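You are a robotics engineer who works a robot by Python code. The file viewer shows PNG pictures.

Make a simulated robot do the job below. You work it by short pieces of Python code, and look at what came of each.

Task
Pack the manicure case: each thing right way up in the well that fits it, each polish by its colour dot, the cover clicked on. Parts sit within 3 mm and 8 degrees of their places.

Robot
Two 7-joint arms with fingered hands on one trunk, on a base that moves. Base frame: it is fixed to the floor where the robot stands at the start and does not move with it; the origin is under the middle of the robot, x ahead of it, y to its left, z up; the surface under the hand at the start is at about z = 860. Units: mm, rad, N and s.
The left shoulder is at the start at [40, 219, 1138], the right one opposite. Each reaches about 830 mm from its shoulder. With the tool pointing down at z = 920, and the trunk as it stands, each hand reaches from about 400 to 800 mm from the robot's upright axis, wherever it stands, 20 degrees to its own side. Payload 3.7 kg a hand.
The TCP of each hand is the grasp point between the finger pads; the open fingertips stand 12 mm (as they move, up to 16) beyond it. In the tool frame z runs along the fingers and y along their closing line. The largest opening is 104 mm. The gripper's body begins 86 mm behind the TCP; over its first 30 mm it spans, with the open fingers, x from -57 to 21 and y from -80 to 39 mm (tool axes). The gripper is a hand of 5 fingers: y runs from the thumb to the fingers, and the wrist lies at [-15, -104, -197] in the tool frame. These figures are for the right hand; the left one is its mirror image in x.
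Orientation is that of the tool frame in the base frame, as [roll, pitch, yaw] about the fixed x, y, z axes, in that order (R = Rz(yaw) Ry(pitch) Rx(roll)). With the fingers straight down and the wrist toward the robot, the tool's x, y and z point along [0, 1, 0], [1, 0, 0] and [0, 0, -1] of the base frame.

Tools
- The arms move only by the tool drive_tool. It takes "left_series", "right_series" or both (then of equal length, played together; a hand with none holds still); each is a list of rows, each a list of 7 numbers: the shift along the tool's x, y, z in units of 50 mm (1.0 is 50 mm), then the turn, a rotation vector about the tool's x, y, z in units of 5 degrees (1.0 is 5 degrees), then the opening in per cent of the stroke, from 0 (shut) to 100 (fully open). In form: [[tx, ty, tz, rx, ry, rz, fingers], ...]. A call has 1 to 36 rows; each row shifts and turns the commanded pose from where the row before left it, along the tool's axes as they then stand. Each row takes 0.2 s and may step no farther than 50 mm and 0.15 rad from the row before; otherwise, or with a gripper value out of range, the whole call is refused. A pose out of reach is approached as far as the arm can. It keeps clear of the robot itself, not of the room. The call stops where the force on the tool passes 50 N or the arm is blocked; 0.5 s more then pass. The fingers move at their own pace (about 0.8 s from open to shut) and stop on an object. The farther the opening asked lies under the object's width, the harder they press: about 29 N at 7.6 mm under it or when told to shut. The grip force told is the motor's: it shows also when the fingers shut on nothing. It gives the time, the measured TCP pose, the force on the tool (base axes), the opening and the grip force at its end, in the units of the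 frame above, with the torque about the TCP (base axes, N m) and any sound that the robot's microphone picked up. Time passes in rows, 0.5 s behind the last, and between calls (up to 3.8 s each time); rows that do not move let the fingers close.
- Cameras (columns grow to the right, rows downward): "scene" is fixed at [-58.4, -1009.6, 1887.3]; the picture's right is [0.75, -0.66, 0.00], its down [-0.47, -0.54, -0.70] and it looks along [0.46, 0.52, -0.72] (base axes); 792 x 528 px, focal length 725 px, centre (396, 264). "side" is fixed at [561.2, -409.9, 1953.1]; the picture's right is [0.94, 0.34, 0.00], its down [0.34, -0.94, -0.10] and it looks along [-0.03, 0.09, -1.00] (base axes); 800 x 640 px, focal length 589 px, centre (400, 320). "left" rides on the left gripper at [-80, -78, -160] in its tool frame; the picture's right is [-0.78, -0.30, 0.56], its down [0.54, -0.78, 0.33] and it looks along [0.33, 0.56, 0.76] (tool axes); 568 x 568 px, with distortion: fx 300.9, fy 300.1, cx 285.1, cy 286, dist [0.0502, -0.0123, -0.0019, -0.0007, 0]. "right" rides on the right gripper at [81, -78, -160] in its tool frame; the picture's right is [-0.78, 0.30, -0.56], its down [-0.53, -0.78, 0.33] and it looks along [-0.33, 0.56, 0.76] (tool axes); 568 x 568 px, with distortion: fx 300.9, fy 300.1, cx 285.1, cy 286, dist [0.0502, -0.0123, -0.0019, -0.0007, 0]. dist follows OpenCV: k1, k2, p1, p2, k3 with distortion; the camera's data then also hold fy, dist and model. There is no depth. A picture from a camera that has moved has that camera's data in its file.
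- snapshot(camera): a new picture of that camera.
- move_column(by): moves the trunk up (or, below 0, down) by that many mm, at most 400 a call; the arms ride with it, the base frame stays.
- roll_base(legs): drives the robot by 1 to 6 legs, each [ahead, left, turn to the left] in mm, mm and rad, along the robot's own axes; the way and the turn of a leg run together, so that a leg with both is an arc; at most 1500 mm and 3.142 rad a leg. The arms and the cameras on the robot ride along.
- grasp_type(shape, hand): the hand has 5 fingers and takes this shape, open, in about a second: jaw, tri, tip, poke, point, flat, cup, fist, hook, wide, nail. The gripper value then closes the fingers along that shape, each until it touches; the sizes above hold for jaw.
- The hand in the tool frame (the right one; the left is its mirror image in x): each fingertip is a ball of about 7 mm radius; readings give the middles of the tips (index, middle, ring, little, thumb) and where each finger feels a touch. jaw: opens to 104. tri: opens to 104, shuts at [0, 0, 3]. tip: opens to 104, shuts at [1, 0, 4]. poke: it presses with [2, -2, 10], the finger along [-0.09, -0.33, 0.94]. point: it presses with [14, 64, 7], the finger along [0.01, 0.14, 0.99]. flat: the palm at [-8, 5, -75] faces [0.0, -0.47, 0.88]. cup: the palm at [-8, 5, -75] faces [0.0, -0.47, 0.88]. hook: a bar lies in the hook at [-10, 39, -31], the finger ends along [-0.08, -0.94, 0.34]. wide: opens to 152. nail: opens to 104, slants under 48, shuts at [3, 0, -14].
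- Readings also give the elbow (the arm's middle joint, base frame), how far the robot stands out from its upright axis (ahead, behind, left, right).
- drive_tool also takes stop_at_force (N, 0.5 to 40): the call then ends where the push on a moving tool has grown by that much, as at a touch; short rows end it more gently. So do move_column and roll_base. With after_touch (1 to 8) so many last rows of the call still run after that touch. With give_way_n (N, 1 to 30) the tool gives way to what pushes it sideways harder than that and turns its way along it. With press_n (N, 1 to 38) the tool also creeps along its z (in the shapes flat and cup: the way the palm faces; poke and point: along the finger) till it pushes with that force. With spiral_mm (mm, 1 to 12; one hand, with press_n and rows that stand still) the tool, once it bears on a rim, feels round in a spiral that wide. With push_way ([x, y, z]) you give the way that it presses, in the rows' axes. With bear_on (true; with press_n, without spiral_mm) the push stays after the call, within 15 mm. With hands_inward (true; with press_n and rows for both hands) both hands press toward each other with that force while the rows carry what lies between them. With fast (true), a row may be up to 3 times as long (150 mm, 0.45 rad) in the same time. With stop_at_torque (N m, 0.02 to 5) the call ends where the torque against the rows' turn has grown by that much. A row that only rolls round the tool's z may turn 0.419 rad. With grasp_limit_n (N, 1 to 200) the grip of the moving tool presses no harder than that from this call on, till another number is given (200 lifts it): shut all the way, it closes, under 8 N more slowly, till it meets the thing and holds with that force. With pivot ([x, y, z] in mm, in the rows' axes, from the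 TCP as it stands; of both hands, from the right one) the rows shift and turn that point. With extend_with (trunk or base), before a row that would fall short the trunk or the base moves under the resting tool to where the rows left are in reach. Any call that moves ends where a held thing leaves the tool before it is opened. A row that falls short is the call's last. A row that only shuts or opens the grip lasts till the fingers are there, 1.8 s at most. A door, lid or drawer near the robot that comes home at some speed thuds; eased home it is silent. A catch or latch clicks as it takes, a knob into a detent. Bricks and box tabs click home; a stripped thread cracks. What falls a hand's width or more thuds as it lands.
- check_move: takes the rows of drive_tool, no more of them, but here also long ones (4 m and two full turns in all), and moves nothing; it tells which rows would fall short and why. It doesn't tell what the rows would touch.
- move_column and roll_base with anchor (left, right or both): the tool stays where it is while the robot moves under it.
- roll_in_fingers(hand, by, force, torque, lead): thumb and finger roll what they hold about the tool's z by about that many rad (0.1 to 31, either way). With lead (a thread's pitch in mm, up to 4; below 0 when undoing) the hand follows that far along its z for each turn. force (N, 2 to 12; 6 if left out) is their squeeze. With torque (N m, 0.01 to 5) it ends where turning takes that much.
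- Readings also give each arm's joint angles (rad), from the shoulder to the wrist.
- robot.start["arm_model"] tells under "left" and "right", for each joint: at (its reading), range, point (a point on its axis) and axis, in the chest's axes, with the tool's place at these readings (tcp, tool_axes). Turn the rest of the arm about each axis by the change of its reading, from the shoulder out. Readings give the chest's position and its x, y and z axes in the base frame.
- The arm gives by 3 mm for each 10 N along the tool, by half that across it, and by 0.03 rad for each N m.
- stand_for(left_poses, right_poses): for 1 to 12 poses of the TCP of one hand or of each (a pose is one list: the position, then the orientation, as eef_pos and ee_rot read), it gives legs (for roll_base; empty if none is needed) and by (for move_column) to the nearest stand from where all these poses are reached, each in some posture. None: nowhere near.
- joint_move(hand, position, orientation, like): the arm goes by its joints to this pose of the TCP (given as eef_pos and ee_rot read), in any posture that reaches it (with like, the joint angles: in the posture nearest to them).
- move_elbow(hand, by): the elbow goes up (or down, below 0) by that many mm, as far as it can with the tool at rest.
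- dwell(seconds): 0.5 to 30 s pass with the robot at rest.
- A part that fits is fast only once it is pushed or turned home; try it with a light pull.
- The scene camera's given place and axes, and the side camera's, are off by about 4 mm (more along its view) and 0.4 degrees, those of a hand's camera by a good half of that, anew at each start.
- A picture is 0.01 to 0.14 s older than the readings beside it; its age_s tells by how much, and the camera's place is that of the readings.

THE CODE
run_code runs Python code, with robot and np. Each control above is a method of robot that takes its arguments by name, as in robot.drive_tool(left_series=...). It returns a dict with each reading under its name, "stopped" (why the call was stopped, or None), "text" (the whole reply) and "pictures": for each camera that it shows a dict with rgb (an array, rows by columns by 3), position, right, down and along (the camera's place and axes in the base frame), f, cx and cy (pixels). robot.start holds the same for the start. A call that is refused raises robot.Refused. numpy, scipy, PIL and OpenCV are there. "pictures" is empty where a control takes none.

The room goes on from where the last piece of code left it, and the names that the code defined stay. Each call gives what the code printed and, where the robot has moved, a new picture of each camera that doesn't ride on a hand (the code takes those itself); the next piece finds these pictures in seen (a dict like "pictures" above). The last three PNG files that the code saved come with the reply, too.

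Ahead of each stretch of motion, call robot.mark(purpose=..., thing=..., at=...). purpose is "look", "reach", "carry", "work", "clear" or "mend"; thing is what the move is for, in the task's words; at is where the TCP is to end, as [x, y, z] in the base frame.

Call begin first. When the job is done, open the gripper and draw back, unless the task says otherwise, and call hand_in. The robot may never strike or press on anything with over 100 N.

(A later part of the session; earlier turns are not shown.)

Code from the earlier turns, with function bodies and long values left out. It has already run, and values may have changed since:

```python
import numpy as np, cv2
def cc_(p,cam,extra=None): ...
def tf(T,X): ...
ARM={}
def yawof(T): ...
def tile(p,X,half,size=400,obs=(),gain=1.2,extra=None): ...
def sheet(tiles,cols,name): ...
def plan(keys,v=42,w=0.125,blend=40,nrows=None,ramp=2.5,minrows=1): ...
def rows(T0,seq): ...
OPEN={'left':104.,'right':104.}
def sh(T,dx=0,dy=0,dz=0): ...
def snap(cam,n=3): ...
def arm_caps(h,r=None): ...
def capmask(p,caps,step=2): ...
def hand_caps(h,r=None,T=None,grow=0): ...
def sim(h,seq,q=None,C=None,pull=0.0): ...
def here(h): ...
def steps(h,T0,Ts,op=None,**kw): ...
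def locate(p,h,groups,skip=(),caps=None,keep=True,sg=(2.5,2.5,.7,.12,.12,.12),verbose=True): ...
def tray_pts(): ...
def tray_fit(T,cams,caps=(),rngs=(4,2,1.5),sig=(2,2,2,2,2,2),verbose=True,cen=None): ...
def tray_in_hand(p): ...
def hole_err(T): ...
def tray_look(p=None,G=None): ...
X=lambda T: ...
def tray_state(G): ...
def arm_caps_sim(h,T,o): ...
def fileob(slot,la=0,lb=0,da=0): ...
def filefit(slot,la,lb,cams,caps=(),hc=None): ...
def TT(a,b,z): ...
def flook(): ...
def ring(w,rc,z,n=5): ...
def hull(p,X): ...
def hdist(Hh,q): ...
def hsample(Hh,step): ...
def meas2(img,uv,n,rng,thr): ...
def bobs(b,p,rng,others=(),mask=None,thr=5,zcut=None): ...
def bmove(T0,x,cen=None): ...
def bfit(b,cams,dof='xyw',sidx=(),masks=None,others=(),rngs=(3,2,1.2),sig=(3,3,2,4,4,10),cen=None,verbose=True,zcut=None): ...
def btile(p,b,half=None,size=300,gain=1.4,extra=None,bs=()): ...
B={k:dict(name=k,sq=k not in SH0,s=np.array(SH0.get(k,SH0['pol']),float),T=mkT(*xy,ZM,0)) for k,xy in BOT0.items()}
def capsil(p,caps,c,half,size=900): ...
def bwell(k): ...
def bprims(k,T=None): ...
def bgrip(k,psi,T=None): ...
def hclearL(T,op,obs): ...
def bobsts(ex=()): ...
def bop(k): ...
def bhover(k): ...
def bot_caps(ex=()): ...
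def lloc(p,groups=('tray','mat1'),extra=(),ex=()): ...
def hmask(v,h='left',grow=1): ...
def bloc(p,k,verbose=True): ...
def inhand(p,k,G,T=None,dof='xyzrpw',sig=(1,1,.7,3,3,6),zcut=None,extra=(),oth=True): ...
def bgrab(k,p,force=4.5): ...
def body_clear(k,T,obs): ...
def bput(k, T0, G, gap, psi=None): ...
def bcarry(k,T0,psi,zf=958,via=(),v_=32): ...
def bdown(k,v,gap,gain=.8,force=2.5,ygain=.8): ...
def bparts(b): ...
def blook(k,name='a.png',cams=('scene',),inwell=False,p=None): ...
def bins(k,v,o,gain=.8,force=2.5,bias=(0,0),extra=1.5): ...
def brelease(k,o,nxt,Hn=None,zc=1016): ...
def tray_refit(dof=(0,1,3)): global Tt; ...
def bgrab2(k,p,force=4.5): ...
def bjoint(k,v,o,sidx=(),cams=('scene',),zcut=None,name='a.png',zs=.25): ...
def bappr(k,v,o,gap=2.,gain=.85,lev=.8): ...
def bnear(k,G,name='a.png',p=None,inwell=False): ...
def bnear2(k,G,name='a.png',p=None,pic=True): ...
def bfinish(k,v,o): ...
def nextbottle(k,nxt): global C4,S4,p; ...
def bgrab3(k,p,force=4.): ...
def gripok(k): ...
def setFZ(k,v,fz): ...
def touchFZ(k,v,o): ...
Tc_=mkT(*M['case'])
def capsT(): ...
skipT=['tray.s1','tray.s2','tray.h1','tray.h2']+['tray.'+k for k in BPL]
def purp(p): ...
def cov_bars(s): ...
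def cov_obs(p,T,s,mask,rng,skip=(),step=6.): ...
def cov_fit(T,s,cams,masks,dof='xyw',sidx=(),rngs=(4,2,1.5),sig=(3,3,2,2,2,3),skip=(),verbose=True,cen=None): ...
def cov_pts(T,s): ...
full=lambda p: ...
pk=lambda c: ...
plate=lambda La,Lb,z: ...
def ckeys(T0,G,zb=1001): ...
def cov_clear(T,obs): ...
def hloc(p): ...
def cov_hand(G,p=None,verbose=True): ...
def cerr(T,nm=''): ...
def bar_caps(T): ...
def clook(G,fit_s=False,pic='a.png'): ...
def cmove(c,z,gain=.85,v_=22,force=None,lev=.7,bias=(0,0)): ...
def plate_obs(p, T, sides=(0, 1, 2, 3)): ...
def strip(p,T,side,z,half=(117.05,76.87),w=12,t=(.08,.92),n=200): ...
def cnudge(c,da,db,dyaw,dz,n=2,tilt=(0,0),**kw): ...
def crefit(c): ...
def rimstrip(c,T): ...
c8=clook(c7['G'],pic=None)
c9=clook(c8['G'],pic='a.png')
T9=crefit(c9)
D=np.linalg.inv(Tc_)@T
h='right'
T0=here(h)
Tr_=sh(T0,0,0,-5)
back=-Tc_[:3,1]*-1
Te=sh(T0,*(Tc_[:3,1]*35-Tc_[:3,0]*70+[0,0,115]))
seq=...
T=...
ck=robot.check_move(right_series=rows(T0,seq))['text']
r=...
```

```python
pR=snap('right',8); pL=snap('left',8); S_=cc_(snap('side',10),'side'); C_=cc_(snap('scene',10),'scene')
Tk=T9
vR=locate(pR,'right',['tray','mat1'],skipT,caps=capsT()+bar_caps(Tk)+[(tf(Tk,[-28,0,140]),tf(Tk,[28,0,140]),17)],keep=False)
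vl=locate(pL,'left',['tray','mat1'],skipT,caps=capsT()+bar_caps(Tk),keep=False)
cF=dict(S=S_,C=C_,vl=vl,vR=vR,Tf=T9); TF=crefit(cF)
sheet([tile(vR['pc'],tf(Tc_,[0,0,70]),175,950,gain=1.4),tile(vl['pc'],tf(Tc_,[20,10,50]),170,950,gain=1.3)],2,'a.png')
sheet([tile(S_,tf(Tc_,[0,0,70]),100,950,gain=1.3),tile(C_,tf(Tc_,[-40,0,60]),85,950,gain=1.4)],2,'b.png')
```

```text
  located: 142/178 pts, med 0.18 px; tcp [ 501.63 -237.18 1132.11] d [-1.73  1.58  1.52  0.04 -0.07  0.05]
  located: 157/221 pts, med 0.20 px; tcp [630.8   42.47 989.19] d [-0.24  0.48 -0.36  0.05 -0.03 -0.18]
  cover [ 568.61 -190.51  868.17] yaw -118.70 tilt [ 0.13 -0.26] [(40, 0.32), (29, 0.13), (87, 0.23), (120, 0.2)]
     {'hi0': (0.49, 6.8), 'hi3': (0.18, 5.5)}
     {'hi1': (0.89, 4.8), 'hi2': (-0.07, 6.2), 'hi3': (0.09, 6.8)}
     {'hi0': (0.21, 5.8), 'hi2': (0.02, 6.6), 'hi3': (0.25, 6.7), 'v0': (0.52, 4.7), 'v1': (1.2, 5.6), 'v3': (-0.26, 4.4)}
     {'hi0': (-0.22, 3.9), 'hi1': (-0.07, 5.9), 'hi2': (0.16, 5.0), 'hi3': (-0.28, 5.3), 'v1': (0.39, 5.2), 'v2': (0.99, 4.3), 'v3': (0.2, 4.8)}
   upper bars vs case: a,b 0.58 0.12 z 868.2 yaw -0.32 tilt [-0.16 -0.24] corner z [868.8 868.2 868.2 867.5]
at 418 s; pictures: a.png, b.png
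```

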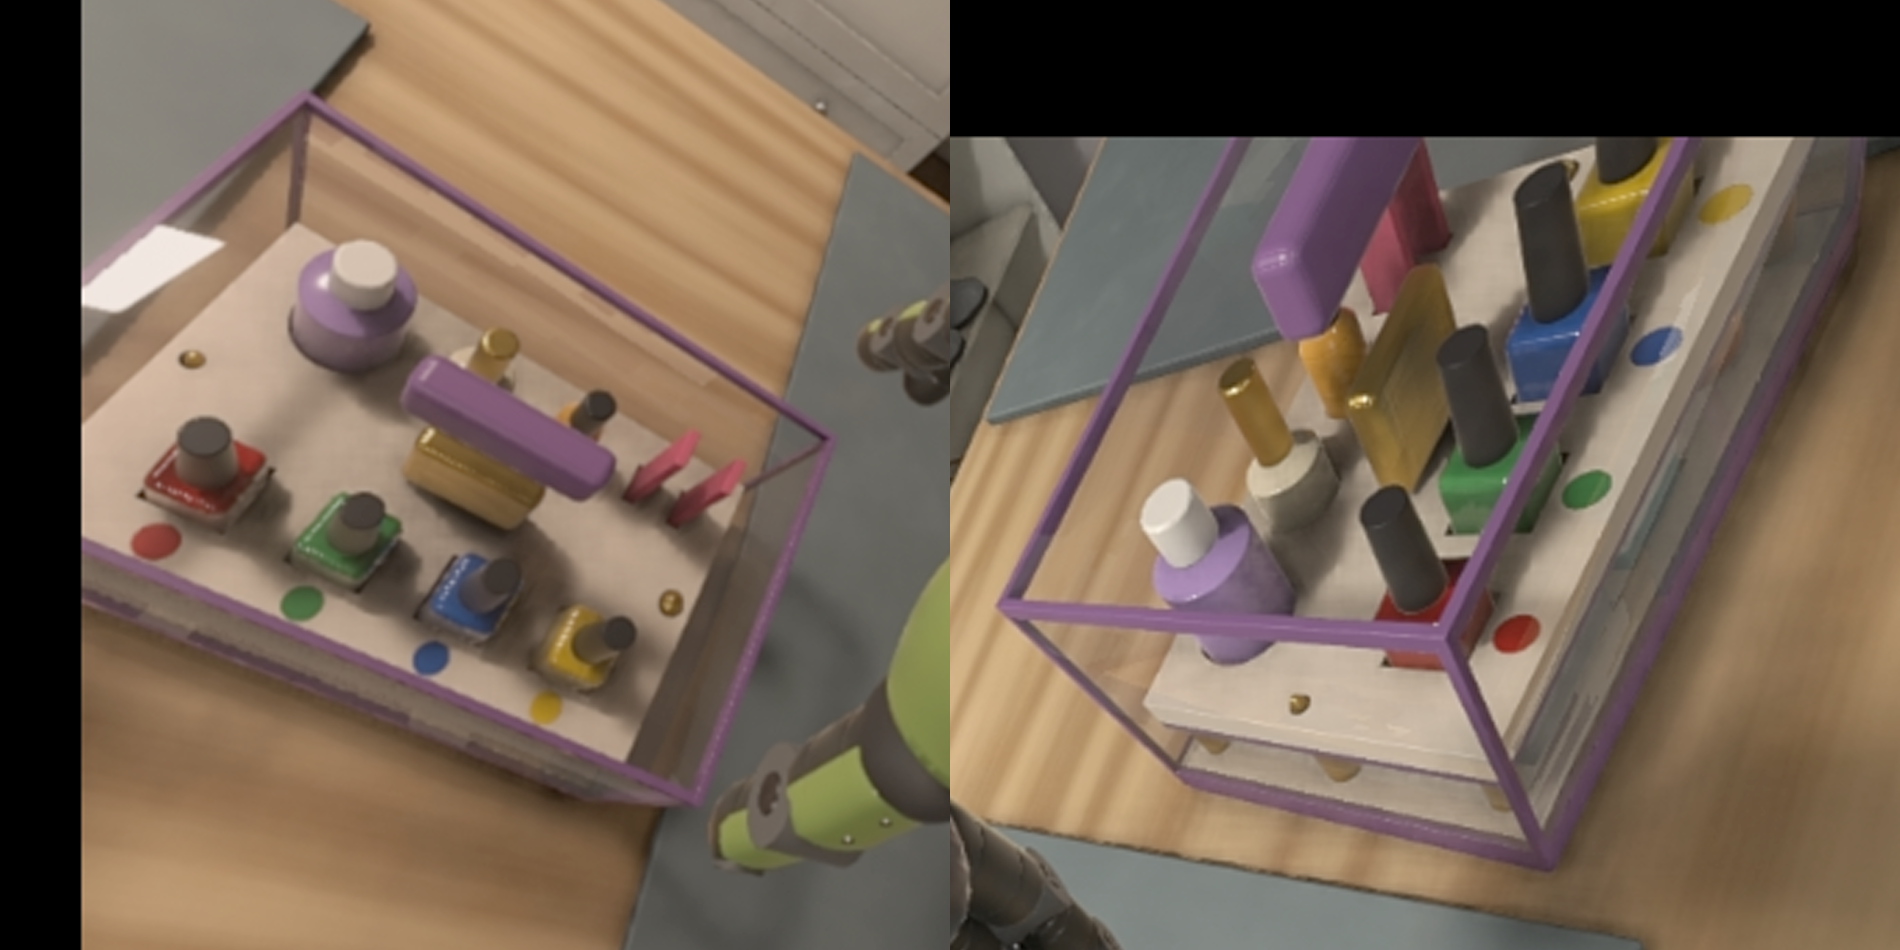

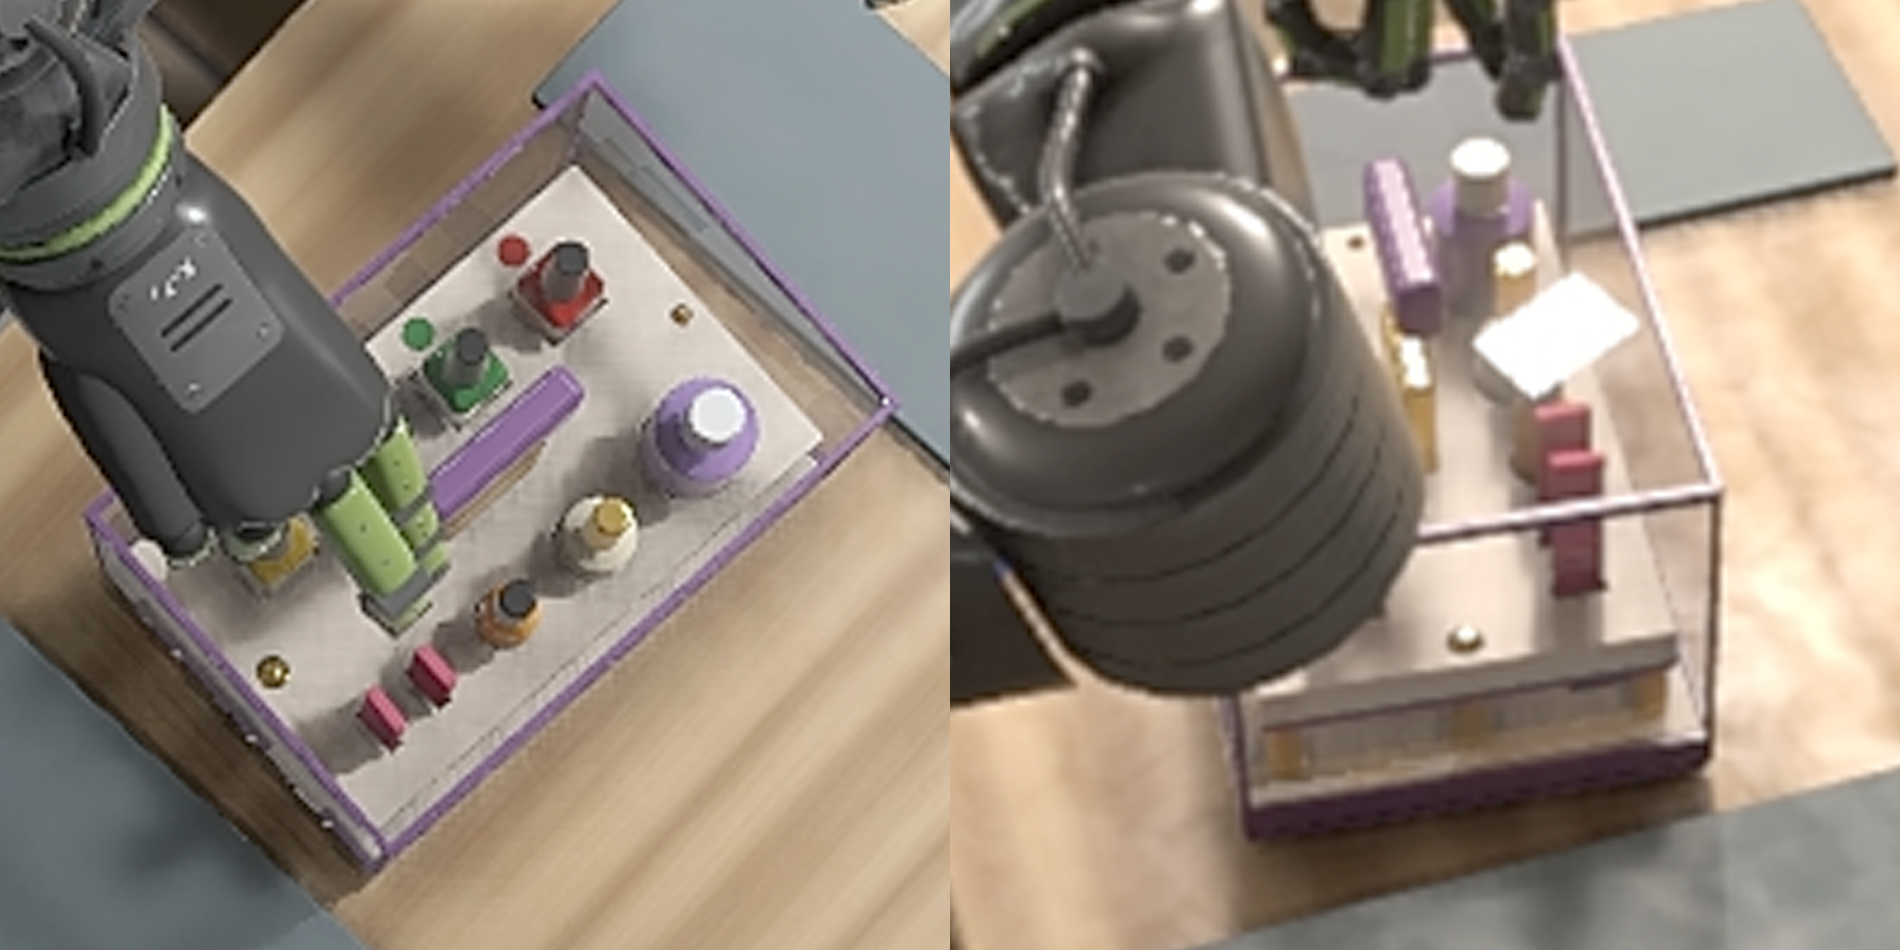

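```python
cams=[vR['pc'],S_,C_]
for s in ('s1','s2'):
    try: o=filefit(s,0,0,cams,caps=bar_caps(T9))
    except Exception as e: print(s,'err',e)
print({k:(v['name'] if isinstance(v,dict) else None) for k,v in B.items()})
st=robot.start['pictures']
A=st['side']['rgb']; Bq=S_['rgb']
from PIL import Image
im=np.hstack([cv2.resize(np.ascontiguousarray(x[90:640,170:720]).astype(np.uint8),(950,950),interpolation=cv2.INTER_CUBIC) for x in (A,Bq)])
Image.fromarray(im).save('c.png')
```

```text
fA pos [ 576.39 -264.19  947.78] yaw -76.6 tilt [-27.28 -50.39] d [ 0.03 -0.53  0.32  0.24  0.06] dims [] sd [0.24 0.32 0.36 0.41 0.34] [(0, 34, 0.23), (1, 34, 0.11), (2, 27, 0.51)]
  foot (a,b,z) [ -0.43  -0.26 -13.18] top [-0.67 -0.47 60.62] lean a,b (deg) [-0.19 -0.17] twist 0.0
fA pos [ 564.65 -284.54  947.65] yaw 95.3 tilt [-27.28 -50.37] d [-0.02 -0.51  0.25 -1.62 -0.15] dims [] sd [0.24 0.33 0.36 0.44 0.35] [(0, 34, 0.49), (1, 34, 0.25), (2, 27, 0.39)]
  foot (a,b,z) [ -0.61  -0.33 -13.24] top [ 1.13  0.83 60.53] lean a,b (deg) [1.35 0.9 ] twist 0.0
{'yellow': 'yellow', 'oil': 'oil', 'rem': 'rem', 'green': 'green', 'blue': 'blue', 'top': 'top', 'red': 'red'}
at 418 s; pictures: c.png
```

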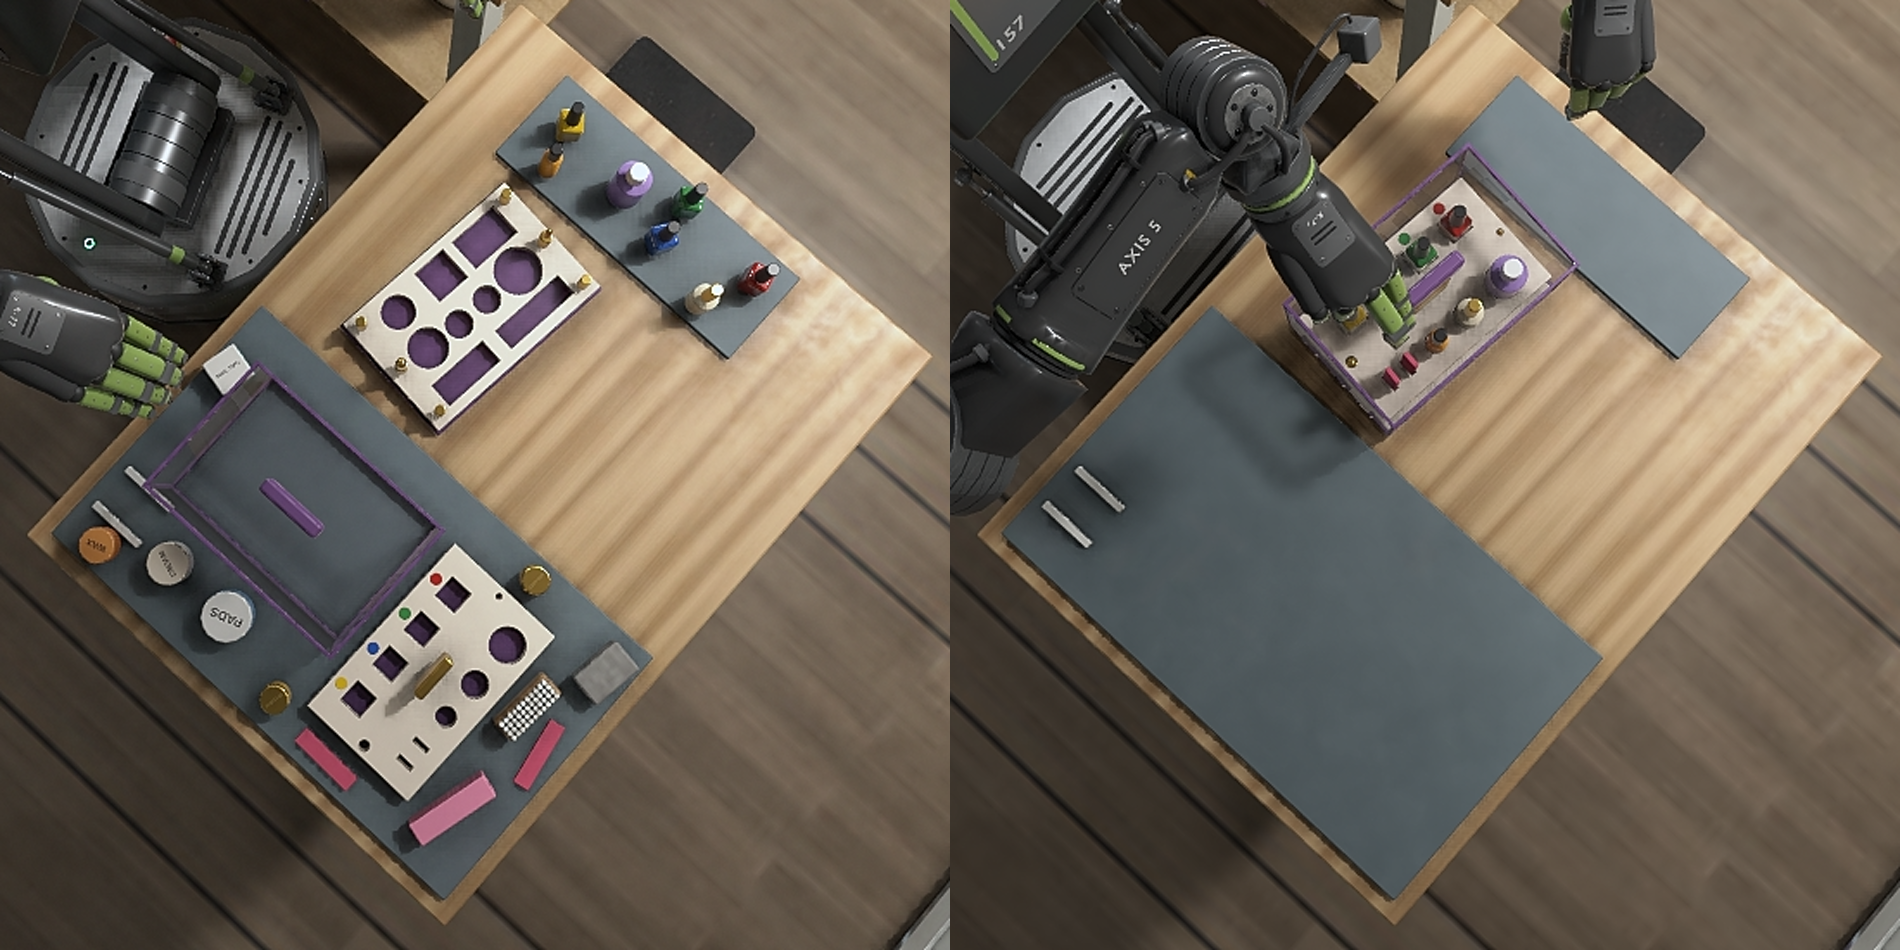

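```python
cams=[vR['pc'],vl['pc'],S_]
caps=bar_caps(T9)+[(tf(T9,[-28,0,140]),tf(T9,[28,0,140]),17)]
ms=[capmask(cams[0],caps+hand_caps('right',T=vR['tcp'],grow=3),3),capmask(cams[1],caps,3),capmask(S_,caps+arm_caps('right'),3)]
for k,b in B.items():
    try:
        b2=bfit(b,cams,'xyzrpw',masks=ms,others=[v for kk,v in B.items() if kk!=k],rngs=(2.5,1.5),sig=(2,2,2,3,3,6),verbose=False)
        W=bwell(k); D=np.linalg.inv(W)@b2['T']
        print(k,'off',D[:3,3].round(1),'tilt',np.degrees(D[:2,2]).round(1),'yaw %.1f'%((yawof(D)+45)%90-45) if b['sq'] else '',b2['score'],b2['n'])
    except Exception as e: print(k,'err',repr(e))
X=np.array([350.,-445,870])
im=np.hstack([cv2.resize(np.ascontiguousarray(x[395:485,315:405]).astype(np.uint8),(700,700),interpolation=cv2.INTER_CUBIC) for x in (st['scene']['rgb'],C_['rgb'])])
Image.fromarray(im).save('c.png')
```

```text
yellow off [-0.3  0.2 -0.8] tilt [ 0.6 -0.5] yaw -2.0 67 142
oil off [ 0.6 -1.  -0.9] tilt [-0.4  0.2]  64 83
rem off [-0.7 -0.4 -0.8] tilt [ 0.3 -0.8]  135 254
green off [ 0.7 -0.7 -0.5] tilt [-0.2  0. ] yaw -4.6 149 258
blue off [ 1.7  0.1 -0.7] tilt [-2.  -1.1] yaw -2.1 127 209
top off [ 0.  -0.6 -0.5] tilt [ 0.2 -0.7]  116 174
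red off [ 0.2 -0.6 -0.3] tilt [ 0.3 -0.1] yaw -0.5 163 265
at 418 s; pictures: c.png
```

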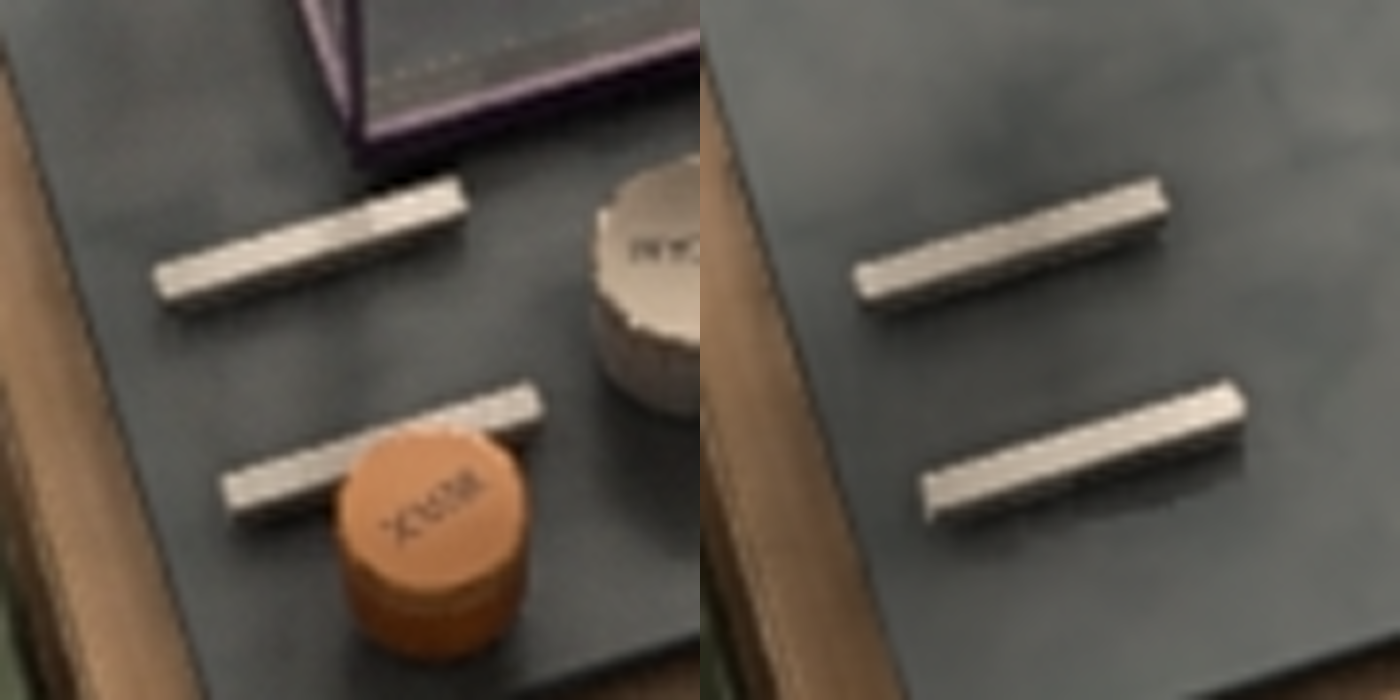

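Request:
hand_in()

```text
Handed in.
```

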